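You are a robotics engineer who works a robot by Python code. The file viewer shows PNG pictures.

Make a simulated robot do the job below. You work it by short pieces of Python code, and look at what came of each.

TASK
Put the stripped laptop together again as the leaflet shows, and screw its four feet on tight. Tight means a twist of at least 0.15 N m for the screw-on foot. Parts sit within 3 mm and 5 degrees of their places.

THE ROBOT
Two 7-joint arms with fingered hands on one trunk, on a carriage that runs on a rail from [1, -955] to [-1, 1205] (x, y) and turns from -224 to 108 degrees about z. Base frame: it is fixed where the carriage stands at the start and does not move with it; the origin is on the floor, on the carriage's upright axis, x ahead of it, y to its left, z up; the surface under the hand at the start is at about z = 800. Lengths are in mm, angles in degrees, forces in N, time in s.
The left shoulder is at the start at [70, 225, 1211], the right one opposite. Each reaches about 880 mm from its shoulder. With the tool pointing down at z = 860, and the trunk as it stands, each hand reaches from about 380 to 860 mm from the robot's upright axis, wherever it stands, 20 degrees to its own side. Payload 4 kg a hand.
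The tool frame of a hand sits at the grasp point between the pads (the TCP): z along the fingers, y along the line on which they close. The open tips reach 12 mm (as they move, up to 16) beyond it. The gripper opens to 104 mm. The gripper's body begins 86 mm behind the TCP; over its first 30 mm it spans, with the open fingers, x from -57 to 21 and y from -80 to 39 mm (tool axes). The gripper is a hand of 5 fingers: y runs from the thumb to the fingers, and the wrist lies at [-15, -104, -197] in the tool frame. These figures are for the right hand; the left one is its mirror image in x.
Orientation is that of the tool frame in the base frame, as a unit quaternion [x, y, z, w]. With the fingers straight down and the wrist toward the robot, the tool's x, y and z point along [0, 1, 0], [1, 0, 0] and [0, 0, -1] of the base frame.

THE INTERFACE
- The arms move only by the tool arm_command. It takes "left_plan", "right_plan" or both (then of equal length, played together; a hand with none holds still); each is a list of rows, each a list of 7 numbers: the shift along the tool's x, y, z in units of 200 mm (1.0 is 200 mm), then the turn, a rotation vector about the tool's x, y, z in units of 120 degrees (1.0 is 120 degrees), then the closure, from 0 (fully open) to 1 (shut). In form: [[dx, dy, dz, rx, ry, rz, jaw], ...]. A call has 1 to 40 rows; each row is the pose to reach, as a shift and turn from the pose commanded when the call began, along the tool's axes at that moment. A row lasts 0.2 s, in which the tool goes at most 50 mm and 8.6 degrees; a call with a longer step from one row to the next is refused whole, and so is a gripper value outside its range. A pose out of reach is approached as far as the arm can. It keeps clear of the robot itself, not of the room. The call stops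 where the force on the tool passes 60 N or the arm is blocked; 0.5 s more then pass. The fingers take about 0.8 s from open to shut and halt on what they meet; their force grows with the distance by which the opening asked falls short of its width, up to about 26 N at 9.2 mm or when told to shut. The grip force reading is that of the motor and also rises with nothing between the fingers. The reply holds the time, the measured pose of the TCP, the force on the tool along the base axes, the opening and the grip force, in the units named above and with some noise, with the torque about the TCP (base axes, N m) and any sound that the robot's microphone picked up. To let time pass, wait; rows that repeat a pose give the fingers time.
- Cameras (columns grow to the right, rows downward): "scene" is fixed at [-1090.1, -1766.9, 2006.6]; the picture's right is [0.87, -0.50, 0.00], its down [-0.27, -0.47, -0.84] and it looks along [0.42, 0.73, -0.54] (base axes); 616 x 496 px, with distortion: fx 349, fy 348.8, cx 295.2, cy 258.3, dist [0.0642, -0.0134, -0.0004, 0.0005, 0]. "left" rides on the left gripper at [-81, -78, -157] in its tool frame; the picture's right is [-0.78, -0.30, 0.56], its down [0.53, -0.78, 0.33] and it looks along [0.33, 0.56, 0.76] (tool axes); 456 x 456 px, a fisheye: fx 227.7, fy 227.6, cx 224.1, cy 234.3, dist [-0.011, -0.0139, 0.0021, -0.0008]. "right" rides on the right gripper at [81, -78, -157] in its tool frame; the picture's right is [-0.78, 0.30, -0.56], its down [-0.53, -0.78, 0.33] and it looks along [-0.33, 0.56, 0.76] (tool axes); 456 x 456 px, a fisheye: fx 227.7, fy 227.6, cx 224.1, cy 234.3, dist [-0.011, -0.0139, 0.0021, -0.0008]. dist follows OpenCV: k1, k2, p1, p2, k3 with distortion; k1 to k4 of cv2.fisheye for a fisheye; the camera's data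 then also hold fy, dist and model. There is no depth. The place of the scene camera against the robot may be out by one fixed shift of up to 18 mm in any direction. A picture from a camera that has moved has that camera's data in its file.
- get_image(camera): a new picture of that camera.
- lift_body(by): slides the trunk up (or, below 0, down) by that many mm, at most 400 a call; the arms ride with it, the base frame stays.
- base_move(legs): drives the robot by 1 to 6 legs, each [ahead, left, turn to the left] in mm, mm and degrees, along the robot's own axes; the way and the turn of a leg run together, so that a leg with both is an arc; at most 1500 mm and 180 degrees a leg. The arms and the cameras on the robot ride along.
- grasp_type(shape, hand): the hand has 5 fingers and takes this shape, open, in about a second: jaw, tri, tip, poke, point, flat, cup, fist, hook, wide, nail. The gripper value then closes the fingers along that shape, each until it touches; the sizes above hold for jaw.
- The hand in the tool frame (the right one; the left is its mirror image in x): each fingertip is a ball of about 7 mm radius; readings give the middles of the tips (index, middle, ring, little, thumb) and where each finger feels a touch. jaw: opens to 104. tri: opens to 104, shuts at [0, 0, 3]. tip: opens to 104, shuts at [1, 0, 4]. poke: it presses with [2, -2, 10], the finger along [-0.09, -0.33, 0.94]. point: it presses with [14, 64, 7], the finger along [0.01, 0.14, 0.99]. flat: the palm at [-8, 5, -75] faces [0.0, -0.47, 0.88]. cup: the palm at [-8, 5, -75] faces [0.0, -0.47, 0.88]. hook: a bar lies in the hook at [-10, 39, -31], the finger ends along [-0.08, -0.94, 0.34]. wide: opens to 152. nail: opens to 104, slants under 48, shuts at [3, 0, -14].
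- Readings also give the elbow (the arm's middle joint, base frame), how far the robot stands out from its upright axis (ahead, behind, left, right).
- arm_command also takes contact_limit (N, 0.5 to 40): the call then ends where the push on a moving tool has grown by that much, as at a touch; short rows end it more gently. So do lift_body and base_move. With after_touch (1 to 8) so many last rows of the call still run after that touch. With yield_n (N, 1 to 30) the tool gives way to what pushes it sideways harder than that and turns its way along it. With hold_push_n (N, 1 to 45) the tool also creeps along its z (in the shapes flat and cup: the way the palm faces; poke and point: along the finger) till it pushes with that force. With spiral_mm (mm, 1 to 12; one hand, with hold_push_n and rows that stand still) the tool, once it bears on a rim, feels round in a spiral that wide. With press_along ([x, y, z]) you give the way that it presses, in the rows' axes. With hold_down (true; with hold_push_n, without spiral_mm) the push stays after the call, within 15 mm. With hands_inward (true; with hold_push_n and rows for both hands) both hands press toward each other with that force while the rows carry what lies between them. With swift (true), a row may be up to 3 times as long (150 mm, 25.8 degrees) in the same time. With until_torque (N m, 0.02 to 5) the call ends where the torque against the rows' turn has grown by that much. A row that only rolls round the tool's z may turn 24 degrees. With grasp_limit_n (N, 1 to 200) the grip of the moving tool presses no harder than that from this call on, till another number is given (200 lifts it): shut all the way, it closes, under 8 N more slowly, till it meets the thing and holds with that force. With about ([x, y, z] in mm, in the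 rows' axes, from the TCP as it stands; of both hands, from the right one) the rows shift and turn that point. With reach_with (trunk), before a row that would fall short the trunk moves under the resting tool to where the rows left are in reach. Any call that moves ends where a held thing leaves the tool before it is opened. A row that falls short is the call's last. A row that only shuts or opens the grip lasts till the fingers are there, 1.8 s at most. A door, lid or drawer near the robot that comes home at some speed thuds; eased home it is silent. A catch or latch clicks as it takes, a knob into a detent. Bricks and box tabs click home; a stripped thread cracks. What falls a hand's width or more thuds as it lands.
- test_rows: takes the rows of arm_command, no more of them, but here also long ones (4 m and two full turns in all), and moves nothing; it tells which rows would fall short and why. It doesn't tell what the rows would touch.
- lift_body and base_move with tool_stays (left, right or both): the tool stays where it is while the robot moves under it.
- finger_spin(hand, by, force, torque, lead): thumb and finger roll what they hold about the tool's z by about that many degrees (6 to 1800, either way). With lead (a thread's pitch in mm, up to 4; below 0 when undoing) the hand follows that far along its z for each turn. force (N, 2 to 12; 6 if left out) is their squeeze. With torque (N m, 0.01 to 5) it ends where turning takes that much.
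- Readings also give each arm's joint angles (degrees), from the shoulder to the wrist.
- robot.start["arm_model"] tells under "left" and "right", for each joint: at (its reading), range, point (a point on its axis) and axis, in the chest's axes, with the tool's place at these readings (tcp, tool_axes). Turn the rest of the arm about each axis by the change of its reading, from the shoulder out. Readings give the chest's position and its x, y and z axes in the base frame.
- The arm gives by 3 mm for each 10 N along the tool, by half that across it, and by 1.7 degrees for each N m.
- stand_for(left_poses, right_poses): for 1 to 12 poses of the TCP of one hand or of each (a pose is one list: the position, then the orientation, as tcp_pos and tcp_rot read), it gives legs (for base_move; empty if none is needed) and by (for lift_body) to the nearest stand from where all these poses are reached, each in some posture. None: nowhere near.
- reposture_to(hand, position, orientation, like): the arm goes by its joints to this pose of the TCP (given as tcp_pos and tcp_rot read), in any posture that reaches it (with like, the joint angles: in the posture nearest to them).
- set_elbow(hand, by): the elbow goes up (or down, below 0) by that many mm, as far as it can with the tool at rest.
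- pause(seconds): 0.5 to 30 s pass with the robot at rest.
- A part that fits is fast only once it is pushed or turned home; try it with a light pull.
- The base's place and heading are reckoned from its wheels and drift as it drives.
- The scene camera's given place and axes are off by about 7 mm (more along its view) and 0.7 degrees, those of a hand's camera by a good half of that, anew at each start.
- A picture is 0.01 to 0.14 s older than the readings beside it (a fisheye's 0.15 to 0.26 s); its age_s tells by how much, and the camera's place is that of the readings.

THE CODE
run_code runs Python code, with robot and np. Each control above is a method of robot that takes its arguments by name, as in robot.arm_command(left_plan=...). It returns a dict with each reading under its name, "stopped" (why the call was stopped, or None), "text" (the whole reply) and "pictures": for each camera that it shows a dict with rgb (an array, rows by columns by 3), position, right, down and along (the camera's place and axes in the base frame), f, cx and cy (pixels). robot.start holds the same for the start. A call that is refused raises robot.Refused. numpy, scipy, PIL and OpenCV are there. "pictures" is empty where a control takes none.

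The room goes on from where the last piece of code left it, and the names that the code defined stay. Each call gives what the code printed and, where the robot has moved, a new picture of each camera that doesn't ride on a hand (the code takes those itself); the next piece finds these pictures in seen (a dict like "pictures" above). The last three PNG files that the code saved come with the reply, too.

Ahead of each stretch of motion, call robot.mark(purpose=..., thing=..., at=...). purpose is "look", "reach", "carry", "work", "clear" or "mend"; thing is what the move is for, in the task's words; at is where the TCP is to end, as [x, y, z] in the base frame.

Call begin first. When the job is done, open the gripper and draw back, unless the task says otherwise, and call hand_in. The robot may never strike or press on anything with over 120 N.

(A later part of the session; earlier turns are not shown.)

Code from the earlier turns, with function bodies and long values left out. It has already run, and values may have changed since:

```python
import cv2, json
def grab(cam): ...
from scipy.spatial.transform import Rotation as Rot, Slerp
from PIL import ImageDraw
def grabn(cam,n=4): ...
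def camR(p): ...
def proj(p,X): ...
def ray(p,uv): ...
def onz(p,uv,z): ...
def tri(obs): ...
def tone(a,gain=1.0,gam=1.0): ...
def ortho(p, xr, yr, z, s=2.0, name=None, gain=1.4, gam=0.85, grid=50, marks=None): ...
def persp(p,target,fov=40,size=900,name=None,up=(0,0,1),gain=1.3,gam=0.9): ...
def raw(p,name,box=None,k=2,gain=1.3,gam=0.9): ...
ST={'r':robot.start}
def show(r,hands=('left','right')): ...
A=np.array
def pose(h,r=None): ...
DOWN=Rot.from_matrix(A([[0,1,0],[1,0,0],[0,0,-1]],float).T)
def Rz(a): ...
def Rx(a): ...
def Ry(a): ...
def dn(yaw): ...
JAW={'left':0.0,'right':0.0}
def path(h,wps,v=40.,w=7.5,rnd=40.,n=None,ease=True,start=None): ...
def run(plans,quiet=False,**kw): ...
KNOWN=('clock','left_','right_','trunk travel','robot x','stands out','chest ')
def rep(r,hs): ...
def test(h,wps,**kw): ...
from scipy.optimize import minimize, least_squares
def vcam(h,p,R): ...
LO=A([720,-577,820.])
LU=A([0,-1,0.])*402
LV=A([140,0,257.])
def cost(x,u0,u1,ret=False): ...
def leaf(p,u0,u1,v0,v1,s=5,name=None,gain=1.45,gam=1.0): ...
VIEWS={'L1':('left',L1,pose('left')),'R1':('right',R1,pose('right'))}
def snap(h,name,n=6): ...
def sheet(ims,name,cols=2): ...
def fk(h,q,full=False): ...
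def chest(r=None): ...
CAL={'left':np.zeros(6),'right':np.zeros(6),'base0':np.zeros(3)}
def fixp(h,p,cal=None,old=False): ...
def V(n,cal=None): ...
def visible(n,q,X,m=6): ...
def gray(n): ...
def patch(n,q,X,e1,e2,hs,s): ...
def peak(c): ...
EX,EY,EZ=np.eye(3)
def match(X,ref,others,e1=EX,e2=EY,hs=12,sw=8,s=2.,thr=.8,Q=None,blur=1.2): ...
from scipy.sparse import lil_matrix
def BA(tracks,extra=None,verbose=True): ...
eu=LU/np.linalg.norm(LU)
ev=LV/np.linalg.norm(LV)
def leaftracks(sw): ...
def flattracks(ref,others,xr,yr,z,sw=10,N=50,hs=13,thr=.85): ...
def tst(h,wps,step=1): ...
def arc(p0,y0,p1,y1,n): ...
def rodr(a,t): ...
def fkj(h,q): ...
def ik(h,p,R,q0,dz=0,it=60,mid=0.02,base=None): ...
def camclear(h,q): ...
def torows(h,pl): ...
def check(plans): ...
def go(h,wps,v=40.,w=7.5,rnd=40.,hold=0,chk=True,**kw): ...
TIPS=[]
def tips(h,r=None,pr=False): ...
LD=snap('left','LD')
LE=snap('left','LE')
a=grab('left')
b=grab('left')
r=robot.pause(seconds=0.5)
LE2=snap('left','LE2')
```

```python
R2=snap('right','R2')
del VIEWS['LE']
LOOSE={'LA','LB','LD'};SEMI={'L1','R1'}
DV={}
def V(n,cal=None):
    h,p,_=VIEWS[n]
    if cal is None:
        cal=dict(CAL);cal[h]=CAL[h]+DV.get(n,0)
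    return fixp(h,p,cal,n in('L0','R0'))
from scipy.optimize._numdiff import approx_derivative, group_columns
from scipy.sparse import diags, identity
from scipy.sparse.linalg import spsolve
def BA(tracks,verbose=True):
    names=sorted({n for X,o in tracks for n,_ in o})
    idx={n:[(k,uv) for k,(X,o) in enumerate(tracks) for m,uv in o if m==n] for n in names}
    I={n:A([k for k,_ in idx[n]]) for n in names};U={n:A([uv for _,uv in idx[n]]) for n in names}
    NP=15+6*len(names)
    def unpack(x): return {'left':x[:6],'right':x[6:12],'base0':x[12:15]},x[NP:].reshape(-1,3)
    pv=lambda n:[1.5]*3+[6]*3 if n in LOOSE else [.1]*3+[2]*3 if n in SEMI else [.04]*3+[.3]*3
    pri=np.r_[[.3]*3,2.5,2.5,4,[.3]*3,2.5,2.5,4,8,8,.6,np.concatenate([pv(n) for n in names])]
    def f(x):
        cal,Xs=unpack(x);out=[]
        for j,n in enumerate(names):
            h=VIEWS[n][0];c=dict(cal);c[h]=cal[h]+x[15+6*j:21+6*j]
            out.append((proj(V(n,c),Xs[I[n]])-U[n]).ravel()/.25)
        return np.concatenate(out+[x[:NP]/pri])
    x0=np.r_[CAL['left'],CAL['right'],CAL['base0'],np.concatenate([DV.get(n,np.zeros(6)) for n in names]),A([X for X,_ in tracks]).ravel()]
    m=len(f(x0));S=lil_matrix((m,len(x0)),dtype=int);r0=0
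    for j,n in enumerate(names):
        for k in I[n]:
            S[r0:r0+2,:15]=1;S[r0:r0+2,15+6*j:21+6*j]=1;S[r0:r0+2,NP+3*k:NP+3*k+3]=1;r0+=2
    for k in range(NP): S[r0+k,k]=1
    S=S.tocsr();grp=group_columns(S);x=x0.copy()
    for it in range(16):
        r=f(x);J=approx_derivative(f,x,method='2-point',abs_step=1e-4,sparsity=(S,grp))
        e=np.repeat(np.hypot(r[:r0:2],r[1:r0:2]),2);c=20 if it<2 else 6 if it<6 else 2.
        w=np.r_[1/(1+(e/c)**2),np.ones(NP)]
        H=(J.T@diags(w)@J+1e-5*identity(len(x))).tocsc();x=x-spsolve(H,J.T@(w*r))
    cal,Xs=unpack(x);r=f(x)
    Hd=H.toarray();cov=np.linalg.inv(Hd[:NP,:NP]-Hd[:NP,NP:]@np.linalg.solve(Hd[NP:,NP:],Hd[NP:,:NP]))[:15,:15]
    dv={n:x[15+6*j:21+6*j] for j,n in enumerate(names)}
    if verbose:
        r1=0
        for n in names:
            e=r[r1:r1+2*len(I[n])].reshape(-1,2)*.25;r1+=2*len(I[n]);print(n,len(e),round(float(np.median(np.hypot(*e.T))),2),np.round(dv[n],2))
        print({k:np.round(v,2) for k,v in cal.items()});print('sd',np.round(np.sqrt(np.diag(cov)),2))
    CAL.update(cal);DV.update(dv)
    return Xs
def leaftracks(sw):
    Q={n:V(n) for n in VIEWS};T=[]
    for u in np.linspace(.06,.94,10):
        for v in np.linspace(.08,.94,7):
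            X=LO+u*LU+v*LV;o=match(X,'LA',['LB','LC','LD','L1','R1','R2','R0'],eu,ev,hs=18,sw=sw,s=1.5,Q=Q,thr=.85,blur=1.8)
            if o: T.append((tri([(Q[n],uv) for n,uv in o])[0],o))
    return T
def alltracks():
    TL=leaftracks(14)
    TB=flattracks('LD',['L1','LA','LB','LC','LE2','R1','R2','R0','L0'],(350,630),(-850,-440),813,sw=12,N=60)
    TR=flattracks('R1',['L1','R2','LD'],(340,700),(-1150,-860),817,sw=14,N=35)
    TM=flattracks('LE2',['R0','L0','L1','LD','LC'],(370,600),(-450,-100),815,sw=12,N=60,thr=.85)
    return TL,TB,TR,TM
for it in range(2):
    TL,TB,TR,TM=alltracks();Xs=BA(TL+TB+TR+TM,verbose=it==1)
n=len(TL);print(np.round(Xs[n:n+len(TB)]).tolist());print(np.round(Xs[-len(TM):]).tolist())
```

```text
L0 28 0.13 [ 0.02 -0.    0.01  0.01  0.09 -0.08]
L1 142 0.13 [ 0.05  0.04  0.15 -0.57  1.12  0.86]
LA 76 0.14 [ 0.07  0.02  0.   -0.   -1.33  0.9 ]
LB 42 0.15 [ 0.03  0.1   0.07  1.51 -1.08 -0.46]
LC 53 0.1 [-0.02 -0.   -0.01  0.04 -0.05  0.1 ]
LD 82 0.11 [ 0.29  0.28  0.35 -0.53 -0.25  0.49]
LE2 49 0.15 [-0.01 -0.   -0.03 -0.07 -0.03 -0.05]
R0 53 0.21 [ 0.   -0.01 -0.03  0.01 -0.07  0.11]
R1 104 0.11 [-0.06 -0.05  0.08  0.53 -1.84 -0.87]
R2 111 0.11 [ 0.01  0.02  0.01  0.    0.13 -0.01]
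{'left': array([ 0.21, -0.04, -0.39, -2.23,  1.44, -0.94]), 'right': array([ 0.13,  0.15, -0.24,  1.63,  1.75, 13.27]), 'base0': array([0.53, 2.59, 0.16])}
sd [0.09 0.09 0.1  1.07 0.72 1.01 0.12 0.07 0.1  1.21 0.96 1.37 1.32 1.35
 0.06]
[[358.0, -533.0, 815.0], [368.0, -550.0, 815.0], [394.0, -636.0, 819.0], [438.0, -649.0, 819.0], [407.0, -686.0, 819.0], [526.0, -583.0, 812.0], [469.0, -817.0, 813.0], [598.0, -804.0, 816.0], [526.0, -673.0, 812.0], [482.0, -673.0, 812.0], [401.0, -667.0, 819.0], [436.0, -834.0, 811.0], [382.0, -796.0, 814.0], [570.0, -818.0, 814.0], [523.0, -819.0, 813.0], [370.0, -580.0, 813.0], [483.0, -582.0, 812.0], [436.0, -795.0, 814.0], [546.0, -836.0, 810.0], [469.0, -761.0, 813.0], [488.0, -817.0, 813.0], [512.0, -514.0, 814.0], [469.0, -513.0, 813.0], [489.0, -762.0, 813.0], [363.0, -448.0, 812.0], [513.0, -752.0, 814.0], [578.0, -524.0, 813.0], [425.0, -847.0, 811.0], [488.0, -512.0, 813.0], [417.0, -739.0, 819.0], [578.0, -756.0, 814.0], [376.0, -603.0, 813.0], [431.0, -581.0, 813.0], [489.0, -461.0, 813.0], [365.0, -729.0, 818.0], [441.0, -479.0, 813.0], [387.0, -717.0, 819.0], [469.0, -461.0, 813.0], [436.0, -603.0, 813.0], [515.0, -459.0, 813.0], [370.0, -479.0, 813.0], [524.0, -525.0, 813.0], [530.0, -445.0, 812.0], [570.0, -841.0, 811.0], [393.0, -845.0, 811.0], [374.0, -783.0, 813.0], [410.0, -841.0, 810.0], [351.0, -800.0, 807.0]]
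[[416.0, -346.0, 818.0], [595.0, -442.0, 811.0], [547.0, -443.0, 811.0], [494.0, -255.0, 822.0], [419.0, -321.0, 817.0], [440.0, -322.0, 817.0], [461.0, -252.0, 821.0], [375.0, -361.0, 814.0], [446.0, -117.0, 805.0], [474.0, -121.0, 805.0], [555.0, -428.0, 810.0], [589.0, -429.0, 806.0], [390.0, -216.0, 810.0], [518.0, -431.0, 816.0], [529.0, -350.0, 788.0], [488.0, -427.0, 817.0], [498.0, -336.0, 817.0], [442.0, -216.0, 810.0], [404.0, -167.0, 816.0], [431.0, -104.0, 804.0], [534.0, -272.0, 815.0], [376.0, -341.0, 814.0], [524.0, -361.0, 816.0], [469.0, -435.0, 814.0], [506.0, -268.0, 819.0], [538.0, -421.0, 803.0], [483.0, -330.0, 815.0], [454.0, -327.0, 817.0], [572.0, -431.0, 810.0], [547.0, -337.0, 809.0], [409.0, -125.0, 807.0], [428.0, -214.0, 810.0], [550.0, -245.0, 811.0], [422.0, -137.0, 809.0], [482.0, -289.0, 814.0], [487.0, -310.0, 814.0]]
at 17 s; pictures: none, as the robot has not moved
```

```python
def samp(q,X):
    uv=proj(q,X).astype(np.float32)
    if uv.ndim==2: uv=uv[None]
    return cv2.remap(np.asarray(q['rgb'],np.float32),uv[...,0],uv[...,1],cv2.INTER_CUBIC)
def rectpts(r,z):
    cx,cy,yaw,lx,ly=r;c,s=np.cos(np.radians(yaw)),np.sin(np.radians(yaw))
    return A([[cx+c*a*lx/2-s*b*ly/2,cy+s*a*lx/2+c*b*ly/2,z] for a,b in((1,1),(1,-1),(-1,-1),(-1,1))])
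def draw(q,xr,yr,z,s=5,polys=(),pts=(),name=None,gain=1.5,gam=.8,grid=10):
    im=ortho(q,xr,yr,z,s=s,gain=gain,gam=gam,grid=0);d=ImageDraw.Draw(im,'RGBA')
    def t(X):
        X=A(X,float)
        if len(X)==3: X=q['position']+(X-q['position'])*(z-q['position'][2])/(X[2]-q['position'][2])
        return ((yr[1]-X[1])*s-.5,(xr[1]-X[0])*s-.5)
    if grid:
        for x in np.arange(np.ceil(xr[0]/grid)*grid,xr[1],grid):
            v=(xr[1]-x)*s; d.line([(0,v),(im.width,v)],fill=(255,255,0,28)); d.text((2,v+1),str(int(x)),fill=(255,255,0,255))
        for y in np.arange(np.ceil(yr[0]/grid)*grid,yr[1],grid):
            u=(yr[1]-y)*s; d.line([(u,0),(u,im.height)],fill=(255,255,0,28)); d.text((u+2,2),str(int(y)),fill=(255,255,0,255))
    for P_ in polys:
        pp=[t(X) for X in P_];d.line(pp+pp[:1],fill=(255,0,0,200),width=1)
    for X in pts:
        u,v=t(X);d.line([(u-4,v),(u+4,v)],fill=(0,255,255,255));d.line([(u,v-4),(u,v+4)],fill=(0,255,255,255))
    if name: im.save(name)
    return im
def win(c,r,ry=None): return (c[0]-r,c[0]+r),(c[1]-(ry or r),c[1]+(ry or r))
def circ(c,r,n=32): return A([[c[0]+r*np.cos(a),c[1]+r*np.sin(a),c[2]] for a in np.linspace(0,2*np.pi,n,endpoint=False)])
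def ballsil(q,c,r):
    a=c-q['position'];a/=np.linalg.norm(a);e1=np.cross(a,EX);e1/=np.linalg.norm(e1);e2=np.cross(a,e1)
    return A([c+r*(np.cos(t)*e1+np.sin(t)*e2) for t in np.linspace(0,6.283,24)])
def tipsw(h,r=None):
    r=r or ST['r'];p,R=pose(h,r);return p+R.apply(A(r[h+'_fingertips']))
def fitrect(qs,r0,z,sw=2.5,feat=None,sign=0,fix=None,sides=(0,1,2,3),frac=.85,it=3,span=None):
    """fit a rectangle's top edges; feat maps rgb->scalar; sign +1 brighter inside, -1 darker inside"""
    r=A(r0,float);feat=feat or (lambda a:a.mean(-1))
    for _ in range(it):
        C=rectpts(r,z);E=[]
        for qi,q in enumerate(qs):
            for k in (sides[qi] if isinstance(sides,list) else sides):
                a,b=C[k],C[(k+1)%4];L=np.linalg.norm(b-a);t=(b-a)/L;nn=A([-t[1],t[0],0])
                if nn@((a+b)/2-C.mean(0))<0: nn=-nn
                ss=np.linspace(.5-frac/2,.5+frac/2,max(5,int(L*frac/2.5)))*L;ds=np.arange(-sw,sw+.01,.1)
                pr=0
                for o in(-.8,0,.8): pr=pr+feat(samp(q,a+(ss[:,None,None]+o)*t+ds[None,:,None]*nn))
                g=-np.gradient(cv2.GaussianBlur(pr.astype(np.float32),(0,1),4),axis=1);g=np.abs(g) if sign==0 else g*sign
                for i in range(len(ss)):
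                    j=np.argmax(g[i])
                    if 0<j<len(ds)-1: E.append((k,a+ss[i]*t+ds[j]*nn,g[i,j]))
        K=A([e[0] for e in E]);Pp=A([e[1][:2] for e in E])
        def res(x):
            rr=np.r_[x,fix] if fix is not None else x
            c,s=np.cos(np.radians(rr[2])),np.sin(np.radians(rr[2]));d=Pp-rr[:2];u=d@[c,s];v=d@[-s,c]
            e=np.where(K==0,u-rr[3]/2,np.where(K==1,-v-rr[4]/2,np.where(K==2,-u-rr[3]/2,v-rr[4]/2)))
            return np.r_[e,(rr-A(r0))*.01]
        o=least_squares(res,r[:3] if fix is not None else r,loss='cauchy',f_scale=.3)
        r=np.r_[o.x,fix] if fix is not None else o.x
    return np.round(r,2),round(float(np.median(np.abs(o.fun))),2)
qE,qD=V('LE2'),V('LD')
for z in (816,818,820):
    print(z,fitrect([qE],(426,-335,-6,30,33),z,sw=4,sign=1),fitrect([qD],(426,-333,-6,30,33),z,sw=4,sign=1))
grn=lambda a:a[...,1]-(a[...,0]+a[...,2])/2
for z in (813,815):
    print(z,fitrect([qE],(461,-340,-6,160,210),z,sw=5,sign=1,feat=grn),fitrect([V('R0')],(461,-340,-6,160,210),z,sw=5,sign=1,feat=grn))
cpu=fitrect([qE],(426,-335,-6,30,33),818,sw=4,sign=1)[0]
T=tipsw('left')
sheet([draw(qE,*win(cpu,45),818,s=8,polys=[rectpts(cpu,818)]),draw(qD,*win(cpu,45),818,s=8,polys=[rectpts(cpu,818)]),draw(qE,*win(T[0]/2+T[4]/2,45),885,s=8,polys=[ballsil(qE,T[0],7),ballsil(qE,T[4],7)]),persp(V('LB'),(426,-335,816),fov=14,size=720,gain=1.8)],'s.png')
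```

```text
816 (array([ 427.43, -335.49,   -5.94,   28.35,   32.39]), 0.09) (array([ 427.71, -334.54,   -6.44,   28.12,   31.9 ]), 0.1)
818 (array([ 428.15, -334.78,   -5.94,   28.14,   32.11]), 0.08) (array([ 427.81, -335.39,   -6.44,   27.91,   31.66]), 0.1)
820 (array([ 428.89, -334.07,   -5.93,   27.85,   31.78]), 0.08) (array([ 427.92, -336.25,   -6.41,   27.74,   31.46]), 0.1)
813 (array([ 461.05, -339.36,   -6.17,  161.44,  209.84]), 0.18) (array([ 461.37, -338.79,   -6.05,  159.71,  209.14]), 0.39)
815 (array([ 461.47, -338.6 ,   -6.18,  159.94,  207.85]), 0.19) (array([ 460.72, -338.87,   -6.01,  158.94,  208.08]), 0.36)
at 17 s; pictures: s.png
```

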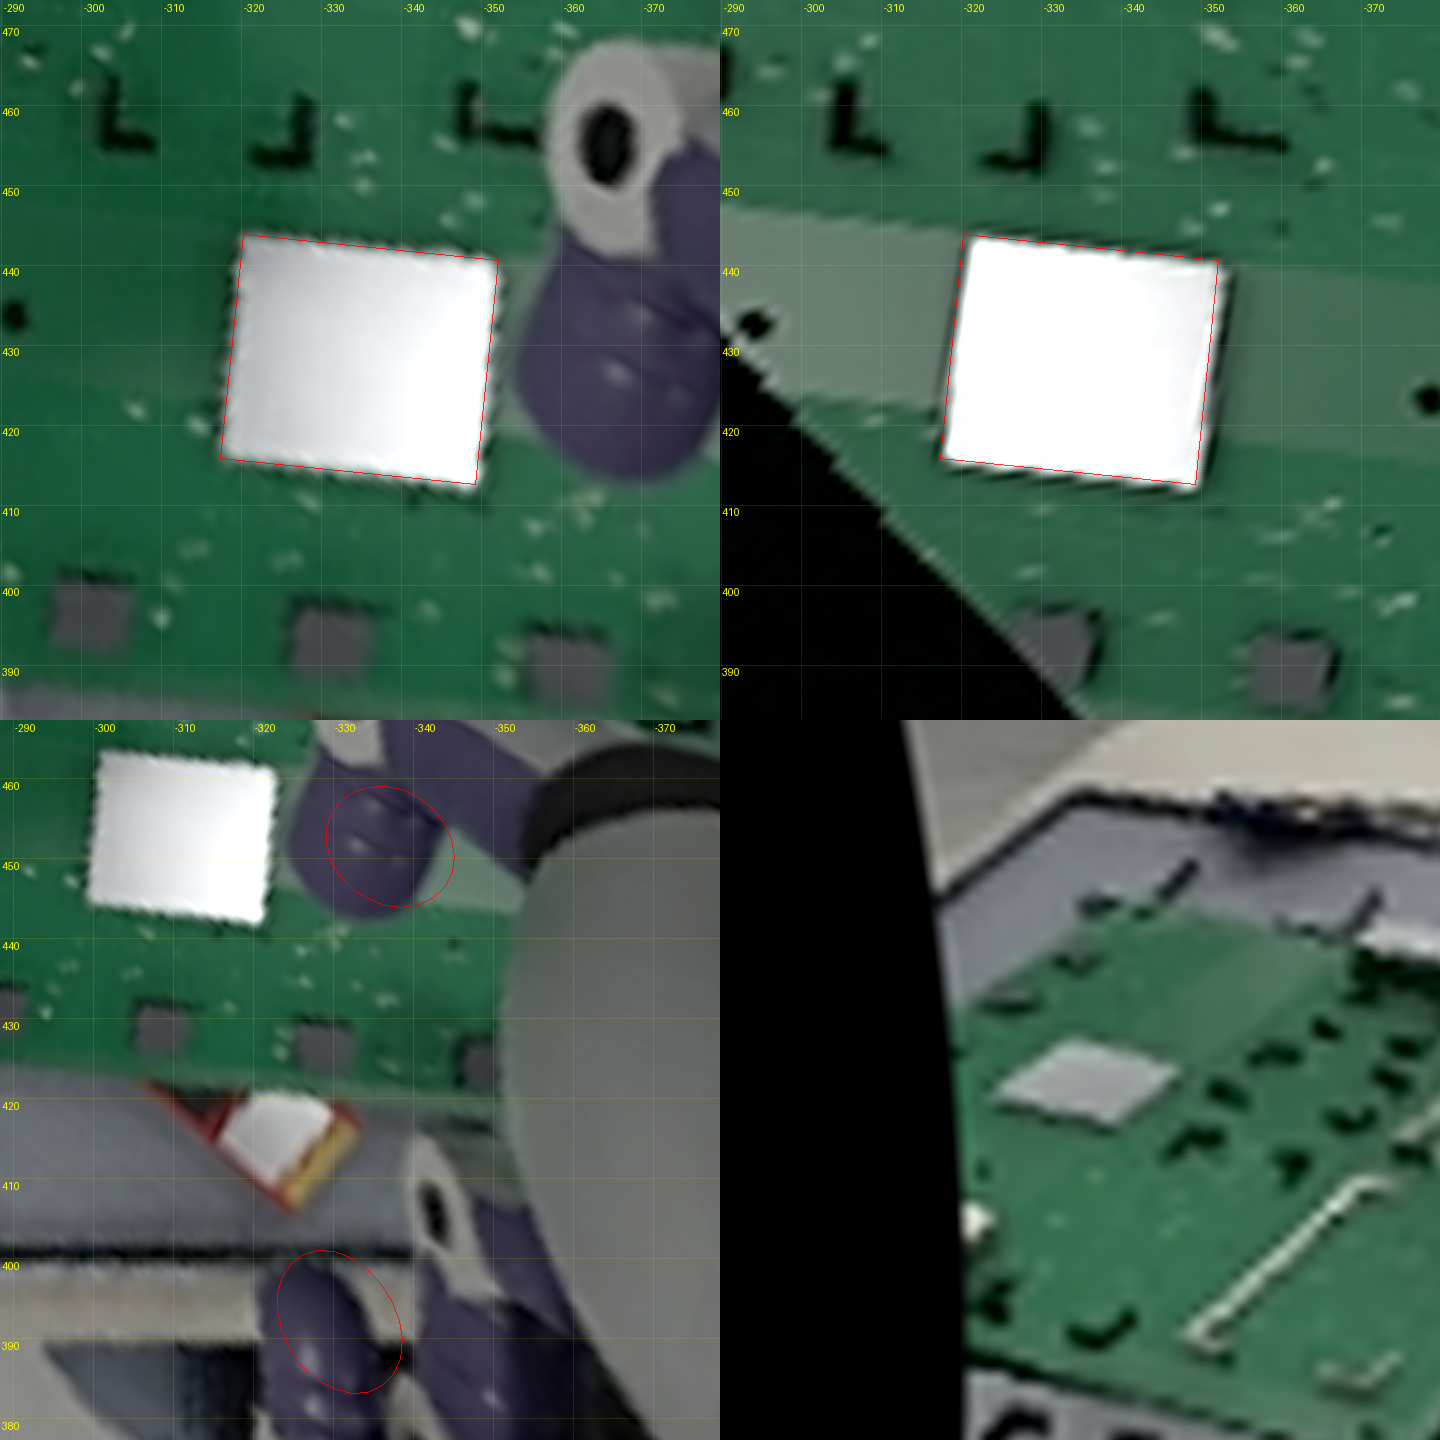

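```python
def tipmid(h,r=None):
    t=A((r or ST['r'])[h+'_fingertips']);return (t[0]+t[4])/2
Rg=dn(-186.1);c=A([427.9,-334.0,0])
tgt=c-Rg.apply([-1.0,-.7,0])
robot.mark(purpose='reach',thing='main board',at=[*map(float,tgt[:2]),808.])
go('left',[([*tgt[:2],820],Rg,.65)],v=25,hold=2)
LF=snap('left','LF');qF=V('LF');T=tipsw('left');print(T[0],T[4])
cpu=fitrect([qF],cpu,817.5,sw=3,sign=1,sides=(0,1,2,3))[0];print(cpu)
draw(qF,*win(cpu,50),817.5,s=9,polys=[rectpts(cpu,817.5),ballsil(qF,T[0],7),ballsil(qF,T[4],7)],name='s.png')
```

```text
t 18.5 stopped: None ["left joints allow a turn about the tool's z of: [40.0, -130.0]"]
  left [ 425.7 -334.2  818.3] yaw/ry/rx [174.3   0.   -0. ] F [0.1, -0.4, 0.5] T [0.04, 0.02, 0.02] gap 36.3 gf 0.1 J [67, 42, -108, 76, 100, -86, -151]
    left_mean force [0.38, 0.02, -0.25]
    left joints allow a turn about the tool's z of [40.0, -130.0]
   jaw 0.650 index [ -1.6  25.4 -13.8] thumb [ -1.  -25.9 -15.3]
[ 400.58279574 -330.09560602  832.1       ] [ 451.57191096 -335.76659615  833.6       ]
[ 428.18 -335.33   -6.5    28.37   32.27]
at 19 s; pictures: scene, s.png
```

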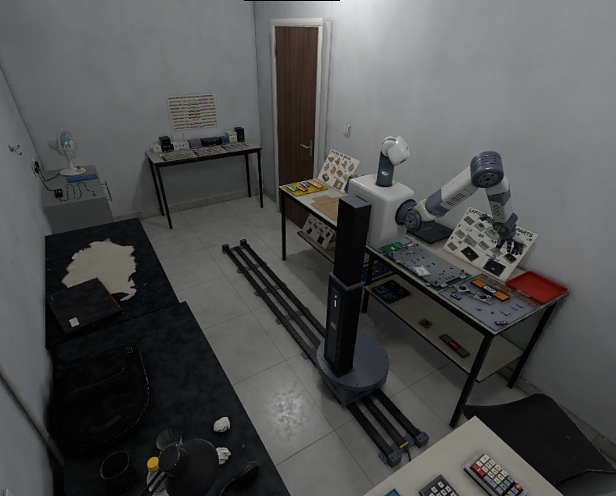

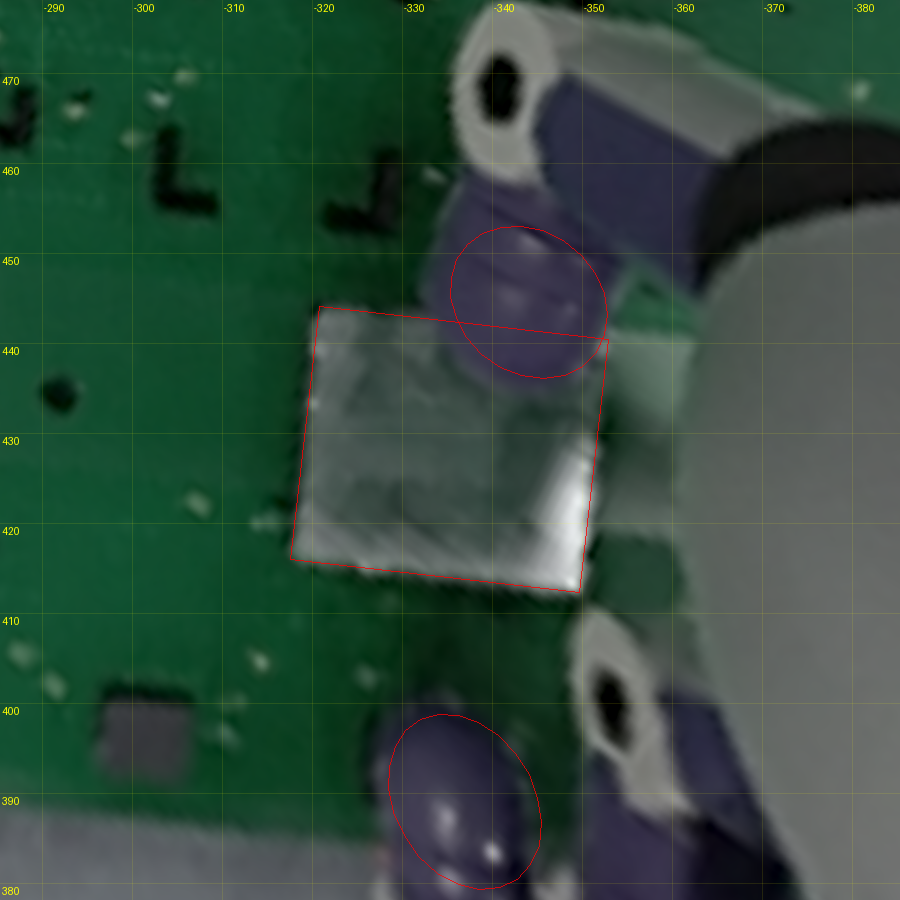

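```python
p,R=pose('left');T=tipsw('left');m=(T[0]+T[4])/2
d=A([428.1,-334.0])-m[:2];print(d)
pl=[(A([*(p[:2]+d),814.]),Rg,.65)]+[(A([*(p[:2]+d),z]),Rg,.65) for z in (811.5,809.5,807.5,805.5,803.5,801.5)]
r=run({'left':pl},contact_limit=3);print(r['text']);print(tipsw('left')[[0,4]])
```

```text
[ 2.02264665 -1.06889891]
t 20.2 stopped: stopped in row 6 (left hand): the force on the tool changed by as much as was asked; the commanded pose now lies on the row's line, as far along as the tool got ["left joints allow a turn about the tool's z of: [40.0, -130.0]", "stopped in row 6 (left hand): the force on the tool changed by as much as was asked; the commanded pose now lies on the row's line, as far along as the tool got"]
  left [ 428.5 -335.3  810.1] yaw/ry/rx [173.8   0.   -0.2] F [0.4, -0.1, 2.2] T [-0.02, 0.04, 0.0] gap 36.8 gf 0.0 J [66, 40, -107, 74, 99, -86, -152]
    left_touch [[-3.5, 27.8, -7.4], None, None, None, None]
    left joints allow a turn about the tool's z of [40.0, -130.0]
clock: 20.2
left_tcp_pos: [428.5, -335.3, 810.1]
left_tcp_rot: [-0.668, 0.745, -0.001, -0.001]
left_wrist_force: [0.4, -0.1, 2.2]
left_torque: [-0.02, 0.04, 0.0]
left_finger_gap: 36.8
left_grasp_force: 0.0
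left_shape: nail
left_fingertips: [[-1.6, 25.4, -13.8], [7.8, -3.5, -47.3], [25.8, -7.2, -54.7], [36.5, -8.2, -60.8], [-1.0, -25.9, -15.3]]
left_touch: [[-3.5, 27.8, -7.4], -, -, -, -]
left_joint angles: [66.1, 40.4, -107.3, 74.0, 99.4, -86.0, -152.4]
left_elbow: [326.2, -207.6, 1197.4]
right_tcp_pos: [405.8, -1068.0, 1140.2]
right_tcp_rot: [0.715, 0.699, -0.001, -0.001]
right_wrist_force: [-0.7, -0.7, -0.2]
right_torque: [0.01, 0.04, -0.01]
right_finger_gap: 103.4
right_grasp_force: 0.0
right_shape: jaw
right_fingertips: [[6.1, 57.5, 2.8], [-11.0, 59.0, 3.6], [-28.7, 59.5, -0.4], [-43.0, 57.2, -19.4], [-0.1, -59.4, 1.2]]
right_joint angles: [-4.1, 145.6, -33.3, 128.2, 32.4, 0.4, 101.2]
right_elbow: [99.8, -1058.1, 1583.9]
left joints allow a turn about the tool's z of: [40.0, -130.0]
trunk travel left (down, up): [-808.0, 132.0]
robot x, y, heading: [1.3, -633.5, -1.4]
stands out: [588.0, 228.0, 2059.0, 546.0]
chest position: [0.3, -631.4, 1311.8]
chest axes: [[0.9998, -0.0205, 0.0001], [0.0205, 0.9998, 0.0001], [-0.0001, -0.0001, 1.0]]
stopped in row 6 (left hand): the force on the tool changed by as much as was asked; the commanded pose now lies on the row's line, as far along as the tool got
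[[ 403.42639508 -330.91043834  823.89152221]
 [ 454.35764908 -337.07716686  825.40110002]]
at 20 s; pictures: scene
```

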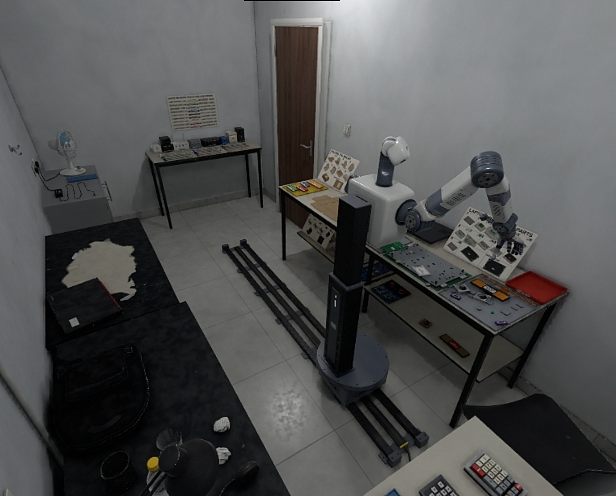

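```python
def still(h,n,jaw=None,**kw):
    j=JAW[h] if jaw is None else jaw
    r=robot.arm_command(**{h+'_plan':[[0,0,0,0,0,0,j]]*n},**kw);ST['r']=r;JAW[h]=j;rep(r,[h]);tips(h,r);return r
KNOWN=KNOWN+('stopped in','left joints','right joints')
def rep(r,hs):
    ex=[l for l in r['text'].split('\n') if not l.startswith(KNOWN)]
    print('t',r.get('clock'),'stopped:',r.get('stopped'),ex if ex else '')
    for h in hs:
        p,R=pose(h,r); e=(R*DOWN.inv()).as_euler('zyx',degrees=True)
        print(' ',h,p,'yaw/ry/rx',np.round(e,1),'F',r[h+'_wrist_force'],'T',r[h+'_torque'],'gap',r[h+'_finger_gap'],'gf',r[h+'_grasp_force'],'J',np.round(r[h+'_joint angles']).astype(int).tolist())
        for k in r:
            if k.startswith(h) and 'joints allow' not in k and k[len(h)+1:] not in ('tcp_pos','tcp_rot','wrist_force','torque','finger_gap','grasp_force','shape','fingertips','joint angles','elbow'): print('   ',k,r[k])
r=still('left',4,hold_push_n=4)
```

```text
t 21.2 stopped: None 
  left [ 428.4 -335.   810. ] yaw/ry/rx [173.8   0.2   0. ] F [1.1, 0.3, 4.5] T [0.01, 0.12, 0.0] gap 36.6 gf 0.0 J [66, 40, -107, 74, 100, -86, -152]
    left_mean force [0.21, 0.01, 3.59]
    left_touch [[-4.1, 24.8, -8.8], None, None, None, None]
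   jaw 0.650 index [ -1.6  25.4 -13.8] thumb [ -1.  -25.9 -15.3]
at 21 s; pictures: scene
```

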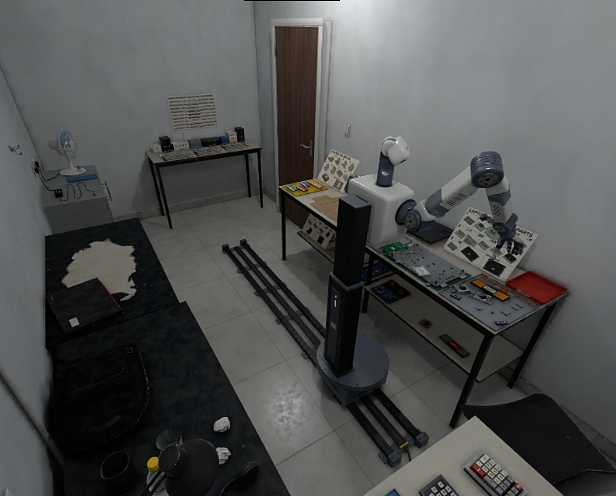

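```python
def rel(h,steps,**kw):
    """steps: list of (dpos base, drotvec base deg, jaw), cumulative from the commanded pose"""
    p0,R0_=pose(h)
    rows=[[*map(float,R0_.inv().apply(A(d,float))/200),*map(float,R0_.inv().apply(A(w,float))/120),float(JAW[h] if j is None else j)] for d,w,j in steps]
    r=robot.arm_command(**{h+'_plan':rows},**kw);ST['r']=r;JAW[h]=rows[-1][6];rep(r,[h]);tips(h,r);return r
Z3=(0,0,0)
r=rel('left',[((-.2,0,0),(0,1,0),None)]+[((-.4,0,0),(0,2,0),None)]*4,hold_push_n=4)
```

```text
t 22.6 stopped: None 
  left [ 428.3 -335.2  809.6] yaw/ry/rx [ 1.738e+02  1.900e+00 -1.000e-01] F [0.3, 0.5, 4.4] T [0.02, 0.05, -0.04] gap 36.6 gf 0.1 J [66, 39, -107, 72, 100, -88, -154]
    left_mean force [0.37, 0.52, 3.79]
    left_touch [[-5.2, 22.4, -6.0], None, None, None, [-6.5, -26.1, -10.0]]
   jaw 0.650 index [ -1.6  25.4 -13.8] thumb [ -1.  -25.9 -15.3]
at 23 s; pictures: scene
```

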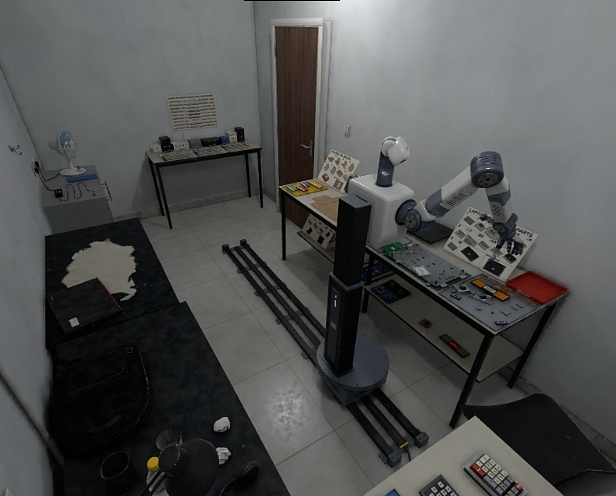

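```python
np.set_printoptions(suppress=True,precision=2,linewidth=200)
r=still('left',3,jaw=1.0,hold_push_n=4,grasp_limit_n=12)
```

```text
t 23.6 stopped: None 
  left [ 429.  -335.3  809. ] yaw/ry/rx [173.8   1.9  -0.1] F [0.0, -0.4, 4.5] T [0.0, -0.04, 0.05] gap 23.8 gf 12.4 J [66, 39, -107, 72, 100, -88, -154]
    left_mean force [0.0, -0.3, 3.46]
    left_touch [[0.4, 13.5, -7.8], None, None, None, [1.0, -15.7, -8.4]]
   jaw 1.000 index [ -2.4  18.3 -14. ] thumb [ -1.9 -20.6 -14.6]
at 24 s; pictures: scene
```

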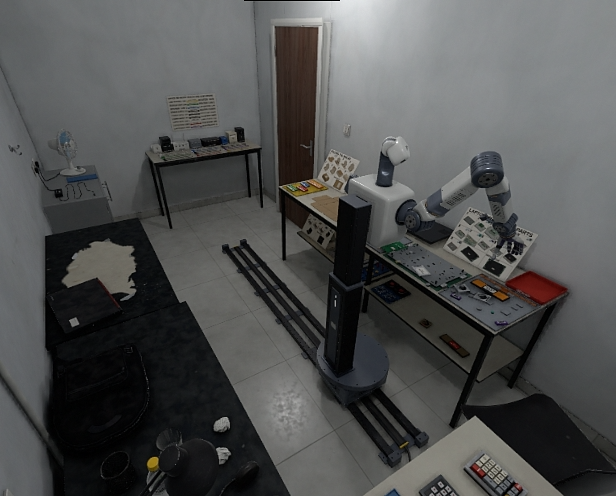

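```python
robot.mark(purpose='carry',thing='main board',at=[565,-632,812])
r=rel('left',[((0,0,z),Z3,None) for z in (1.5,3.5,6,9,12,12,12,12)])
LG=snap('left','LG');raw(LG,'l.png')
```

```text
t 25.4 stopped: None 
  left [ 428.5 -334.4  818.4] yaw/ry/rx [173.8   2.    0. ] F [0.0, 0.0, -1.4] T [0.04, 0.07, -0.02] gap 20.5 gf 11.2 J [66, 40, -107, 73, 100, -89, -153]
    left_mean force [-0.11, 0.16, -1.71]
    left_touch [[1.6, 12.2, -7.1], None, None, None, [0.6, -15.5, -5.3]]
   jaw 1.000 index [ -2.7  17.3 -12.7] thumb [ -3.7 -21.3 -14.4]
at 25 s; pictures: scene, l.png
```

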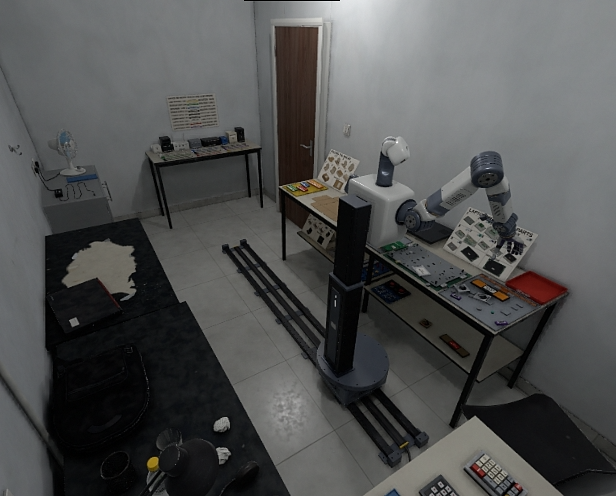

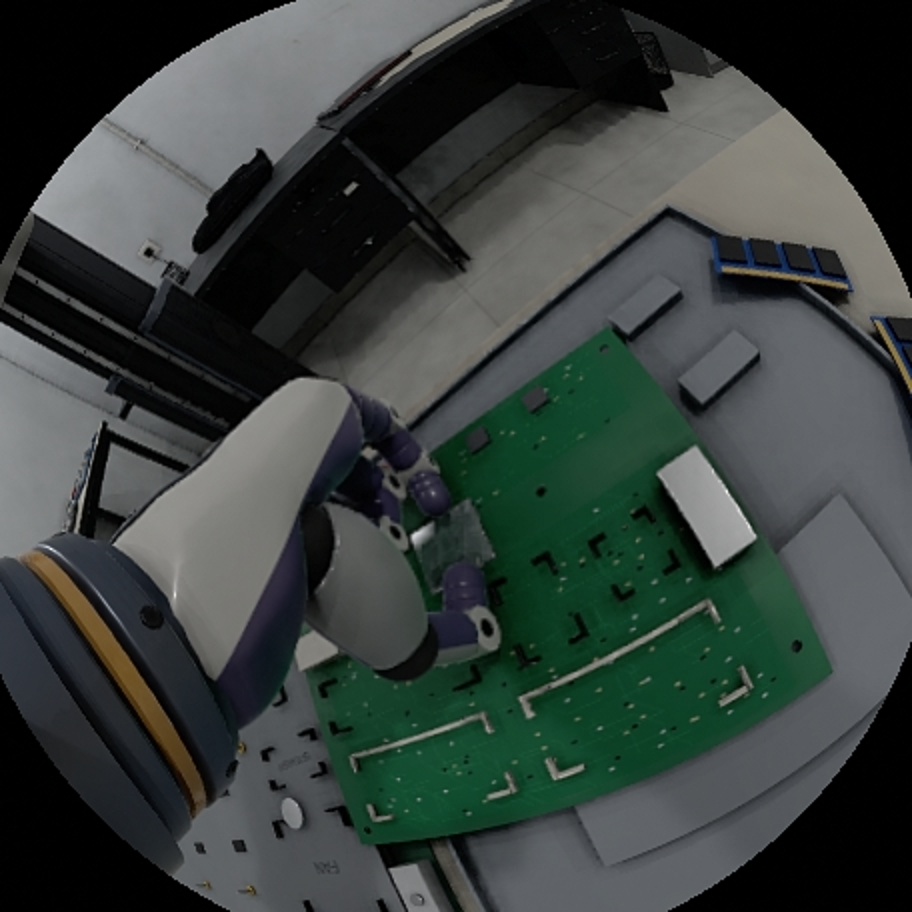

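```python
def Tm(x):  # x: pos(3), yaw, ry, rx (deg)
    return A(x[:3],float),Rot.from_euler('zyx',x[3:6],degrees=True)
def rectmodel(lx,ly,z=0,c=(0,0),feat=None,sign=0,step=3.,frac=.9,sides=(0,1,2,3)):
    C=rectpts((c[0],c[1],0,lx,ly),z);M=[]
    for k in sides:
        a,b=C[k],C[(k+1)%4];L=np.linalg.norm(b-a);t=(b-a)/L;nn=A([-t[1],t[0],0])
        if nn@((a+b)/2-C.mean(0))<0: nn=-nn
        for s in np.linspace(.5-frac/2,.5+frac/2,max(3,int(L*frac/step))): M.append((a+s*L*t,nn,t,feat,sign))
    return M
def circmodel(r,c,feat=None,sign=0,n=12):
    return [(A(c,float)+r*A([np.cos(a),np.sin(a),0]),A([np.cos(a),np.sin(a),0]),A([-np.sin(a),np.cos(a),0])*.3,feat,sign) for a in np.linspace(0,2*np.pi,n,endpoint=False)]
lum=lambda a:a.mean(-1)
def edges(q,M,x,sw,ming=0.4):
    p,R=Tm(x);P0=A([m[0] for m in M]);N=R.apply(A([m[1] for m in M]));Tt=R.apply(A([m[2] for m in M]));W=p+R.apply(P0)
    ds=np.arange(-sw,sw+.01,.1);pr=sum(samp(q,W[:,None]+o*Tt[:,None]+ds[None,:,None]*N[:,None]) for o in(-.8,0,.8))/3
    out=[];uv0=proj(q,W)
    for i,m in enumerate(M):
        u=uv0[i]
        if not(3<u[0]<452 and 3<u[1]<452) or np.hypot(u[0]-q['cx'],u[1]-q['cy'])>236: continue
        if 'mask' in q and cv2.pointPolygonTest(q['mask'],(float(u[0]),float(u[1])),True)>-2: continue
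        f=(m[3] or lum)(pr[i]).astype(np.float32);g=-np.gradient(cv2.GaussianBlur(f[None],(0,1),4)[0])*10
        g=np.abs(g) if m[4]==0 else g*m[4];j=np.argmax(g)
        if 1<j<len(ds)-2 and g[j]>ming:
            e=W[i]+ds[j]*N[i];uv=proj(q,A([e,e+Tt[i]]));tt=uv[1]-uv[0];tt/=np.linalg.norm(tt);out.append((P0[i],uv[0],A([-tt[1],tt[0]])))
    return out
def fitpose(qs,M,x0,sws=(6,3,1.8,1.5),pri=(30,30,30,30,30,30),ming=.4,full=False):
    x0=A(x0,float);x=x0.copy()
    for sw in sws:
        E=[edges(q,M[i] if isinstance(M,tuple) else M,x,sw,ming) for i,q in enumerate(qs)]
        E=[(q,A([a[0] for a in e]),A([a[1] for a in e]),A([a[2] for a in e])) for q,e in zip(qs,E) if len(e)]
        def res(x):
            p,R=Tm(x);return np.concatenate([((proj(q,p+R.apply(P0))-U)*Nn).sum(1) for q,P0,U,Nn in E])
        for fs in (max(.3,sw/4),.25):
            def rr(x):
                e=res(x)/fs;return np.r_[np.sign(e)*np.sqrt(np.log1p(e*e))*.5,(x-x0)/A(pri)]
            x=least_squares(rr,x).x
    e=np.abs(res(x));print('fit',np.round(x,2),'n',len(e),'med %.2f inl %.2f'%(np.median(e),(e<.5).mean()))
    return x
def opts(M,x):
    p,R=Tm(x);return p+R.apply(A([m[0] for m in M]))
def dots(q,X,name=None,k=3,box=None,gain=1.5):
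    im=raw(q,None,None,k,gain=gain,gam=.8);d=ImageDraw.Draw(im)
    for u,v in proj(q,X): d.ellipse([(u+.5)*k-1.5,(v+.5)*k-1.5,(u+.5)*k+.5,(v+.5)*k+.5],fill=(255,0,0))
    if box: im=im.crop([b*k for b in box])
    if name: im.save(name)
    return im
handL=A([(0,265),(55,268),(150,188),(176,191),(190,204),(175,250),(208,290),(215,335),(200,340),(150,320),(120,380),(100,456),(0,456)],np.float32)
handR=A([(456,265),(420,280),(330,195),(300,185),(280,195),(275,215),(295,260),(240,300),(235,345),(310,325),(350,390),(370,456),(456,456)],np.float32)
_V=V
def V(n,cal=None):
    q=_V(n,cal);q['mask']=handL if VIEWS[n][0]=='left' else handR;return q
MB=rectmodel(160,208,feat=grn,sign=1)
xb0=fitpose([V('LE2'),V('LF'),V('LD')],MB,[461.4,-338.7,815,-6.1,0,0])
xb1=fitpose([V('LG')],MB,xb0+[0,0,6,0,2,0],sws=(10,6,3,1.8))
dots(V('LG'),opts(MB,xb1),'l.png',k=2)
```

```text
fit [ 461.92 -338.81  814.64   -6.21    0.9    -0.46] n 493 med 0.20 inl 0.95
fit [ 464.77 -336.3   821.23   -5.13    4.59   -1.31] n 175 med 0.10 inl 0.95
at 25 s; pictures: l.png
```

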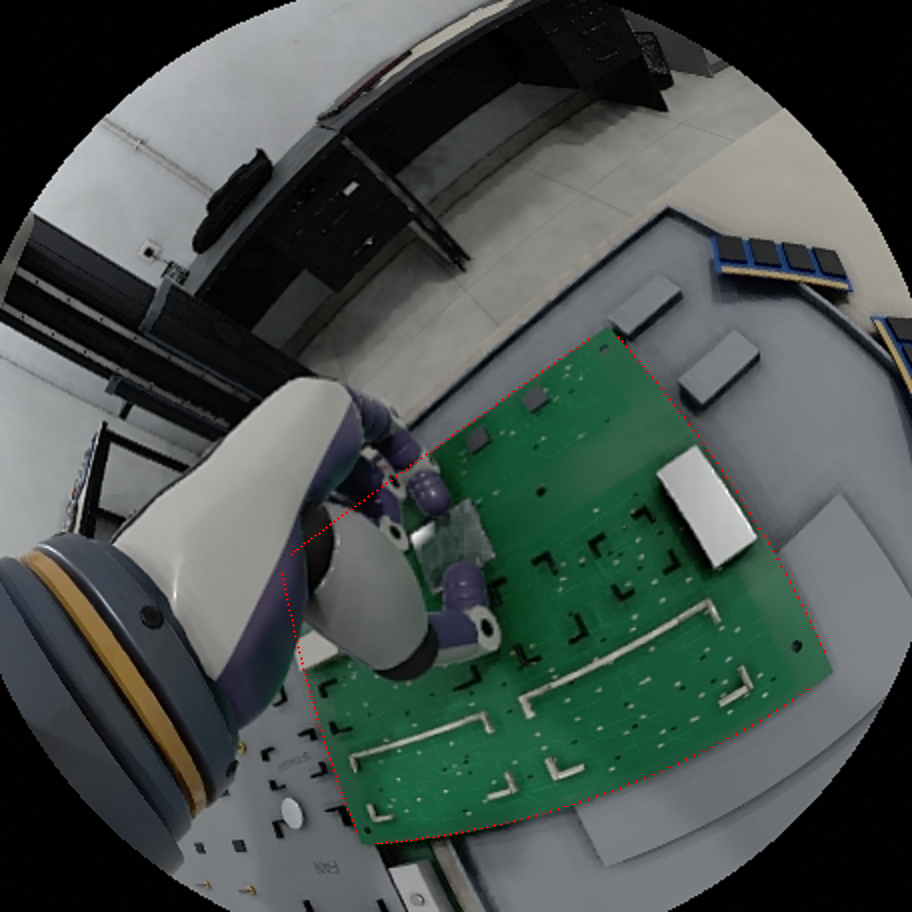

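```python
r=rel('left',[((0,0,z),Z3,None) for z in (0,2,5,9,13,16,16,16,16)],grasp_limit_n=18)
LG=snap('left','LG')
xb1=fitpose([V('LG')],MB,xb1+[0,0,12,0,2,0],sws=(12,6,3,1.8))
dots(V('LG'),opts(MB,xb1),'l.png',k=2)
```

```text
t 27.3 stopped: None 
  left [ 428.6 -335.6  834.8] yaw/ry/rx [173.8   2.    0. ] F [0.2, -0.8, -2.0] T [0.02, 0.1, -0.02] gap 19.9 gf 17.5 J [68, 42, -106, 76, 101, -90, -152]
    left_mean force [-0.24, 0.26, -1.37]
    left_touch [[1.4, 11.6, -7.0], None, None, None, [0.4, -15.3, -4.8]]
   jaw 1.000 index [ -1.2  16.9 -13.5] thumb [ -2.2 -21.6 -13.1]
fit [ 469.29 -337.95  831.47   -4.03    9.28   -1.21] n 154 med 0.12 inl 0.85
at 27 s; pictures: scene, l.png
```

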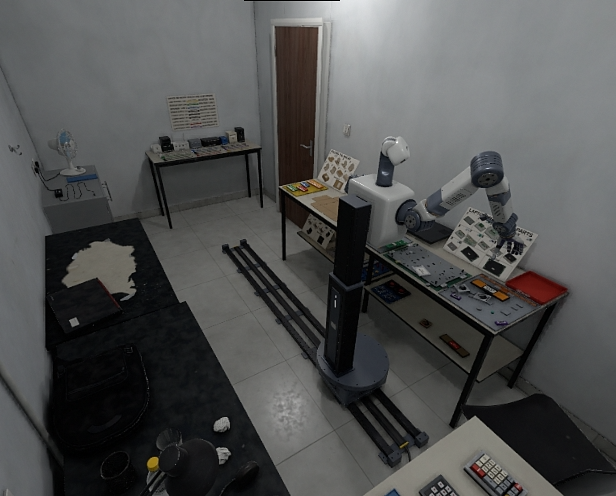

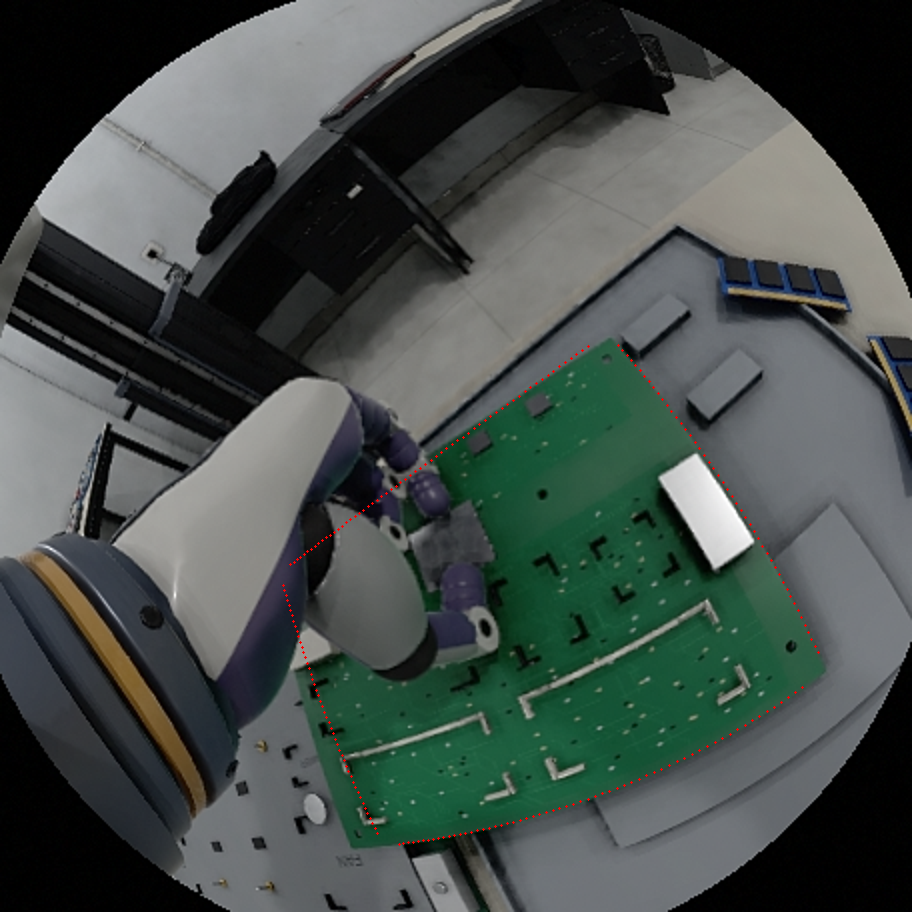

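```python
def blob(q,X,r=4,dark=True,e1=EX,e2=EY,feat=lum):
    X=A(X,float)
    for _ in range(3):
        g=np.arange(-r,r+.01,.15);a=feat(samp(q,X+g[:,None,None]*e1+g[None,:,None]*e2));rr=np.hypot(g[:,None],g[None])
        bg=np.median(a[(rr>r*.8)&(rr<r)]);w=(bg-a) if dark else (a-bg);w=np.where(rr<r,w,0);w=np.maximum(w-.35*w.max(),0)
        X=X+(w.sum(1)@g)/w.sum()*e1+(w.sum(0)@g)/w.sum()*e2
    return X
def toobj(q,X,x,z=0):
    p,R=Tm(x);o=R.inv().apply(q['position']-p);d=R.inv().apply(X-q['position']);return o+d*(z-o[2])/d[2]
p,R=Tm(xb0)
for n in('LE2','LF','LD'):
    q=V(n)
    for a,b in((72,98),(72,-98),(-72,98),(-72,-98),(-33,43),(-33,-43)):
        X=p+R.apply([a,b,0])
        if visible(n,q,X,2): print(n,(a,b),toobj(q,blob(q,X,5,feat=lambda a:a[...,1]),xb0)[:2])
def pnp(q,Pobj,uv,x0):
    return least_squares(lambda x:(proj(q,Tm(x)[0]+Tm(x)[1].apply(Pobj))-uv).ravel(),x0)
o=pnp(V('LG'),A([(-72,98,0),(-33,43,0),(72,98,0),(72,-98,0)]),A([(607,358),(543,494),(790,646),(356,832)])/2-.25,xb1);print(o.x,o.fun)
xb1=fitpose([V('LG')],MB,o.x,sws=(4,3,1.8))
dots(V('LG'),opts(MB,xb1),'l.png',k=2)
```

```text
LE2 (72, 98) [ 71.71 103.39]
LE2 (72, -98) [ 72.08 -95.61]
LE2 (-72, 98) [-71.23  95.92]
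LE2 (-33, 43) [-34.29  43.28]
LF (72, 98) [64.6  96.11]
LF (72, -98) [ 72.13 -96.22]
LF (-72, 98) [-71.08  95.99]
LF (-33, 43) [-33.97  43.02]
LD (72, -98) [ 71.55 -96.62]
LD (-72, -98) [-71.44 -96.46]
LD (-33, -43) [-34.49 -43.16]
[ 463.04 -336.49  835.26   -3.01    9.05  -10.6 ] [-0.46  0.32  0.31 -0.77 -0.01  0.44  0.17  0.12]
fit [ 466.09 -337.3   838.51   -4.63    4.73   -5.18] n 175 med 0.09 inl 0.97
at 27 s; pictures: l.png
```

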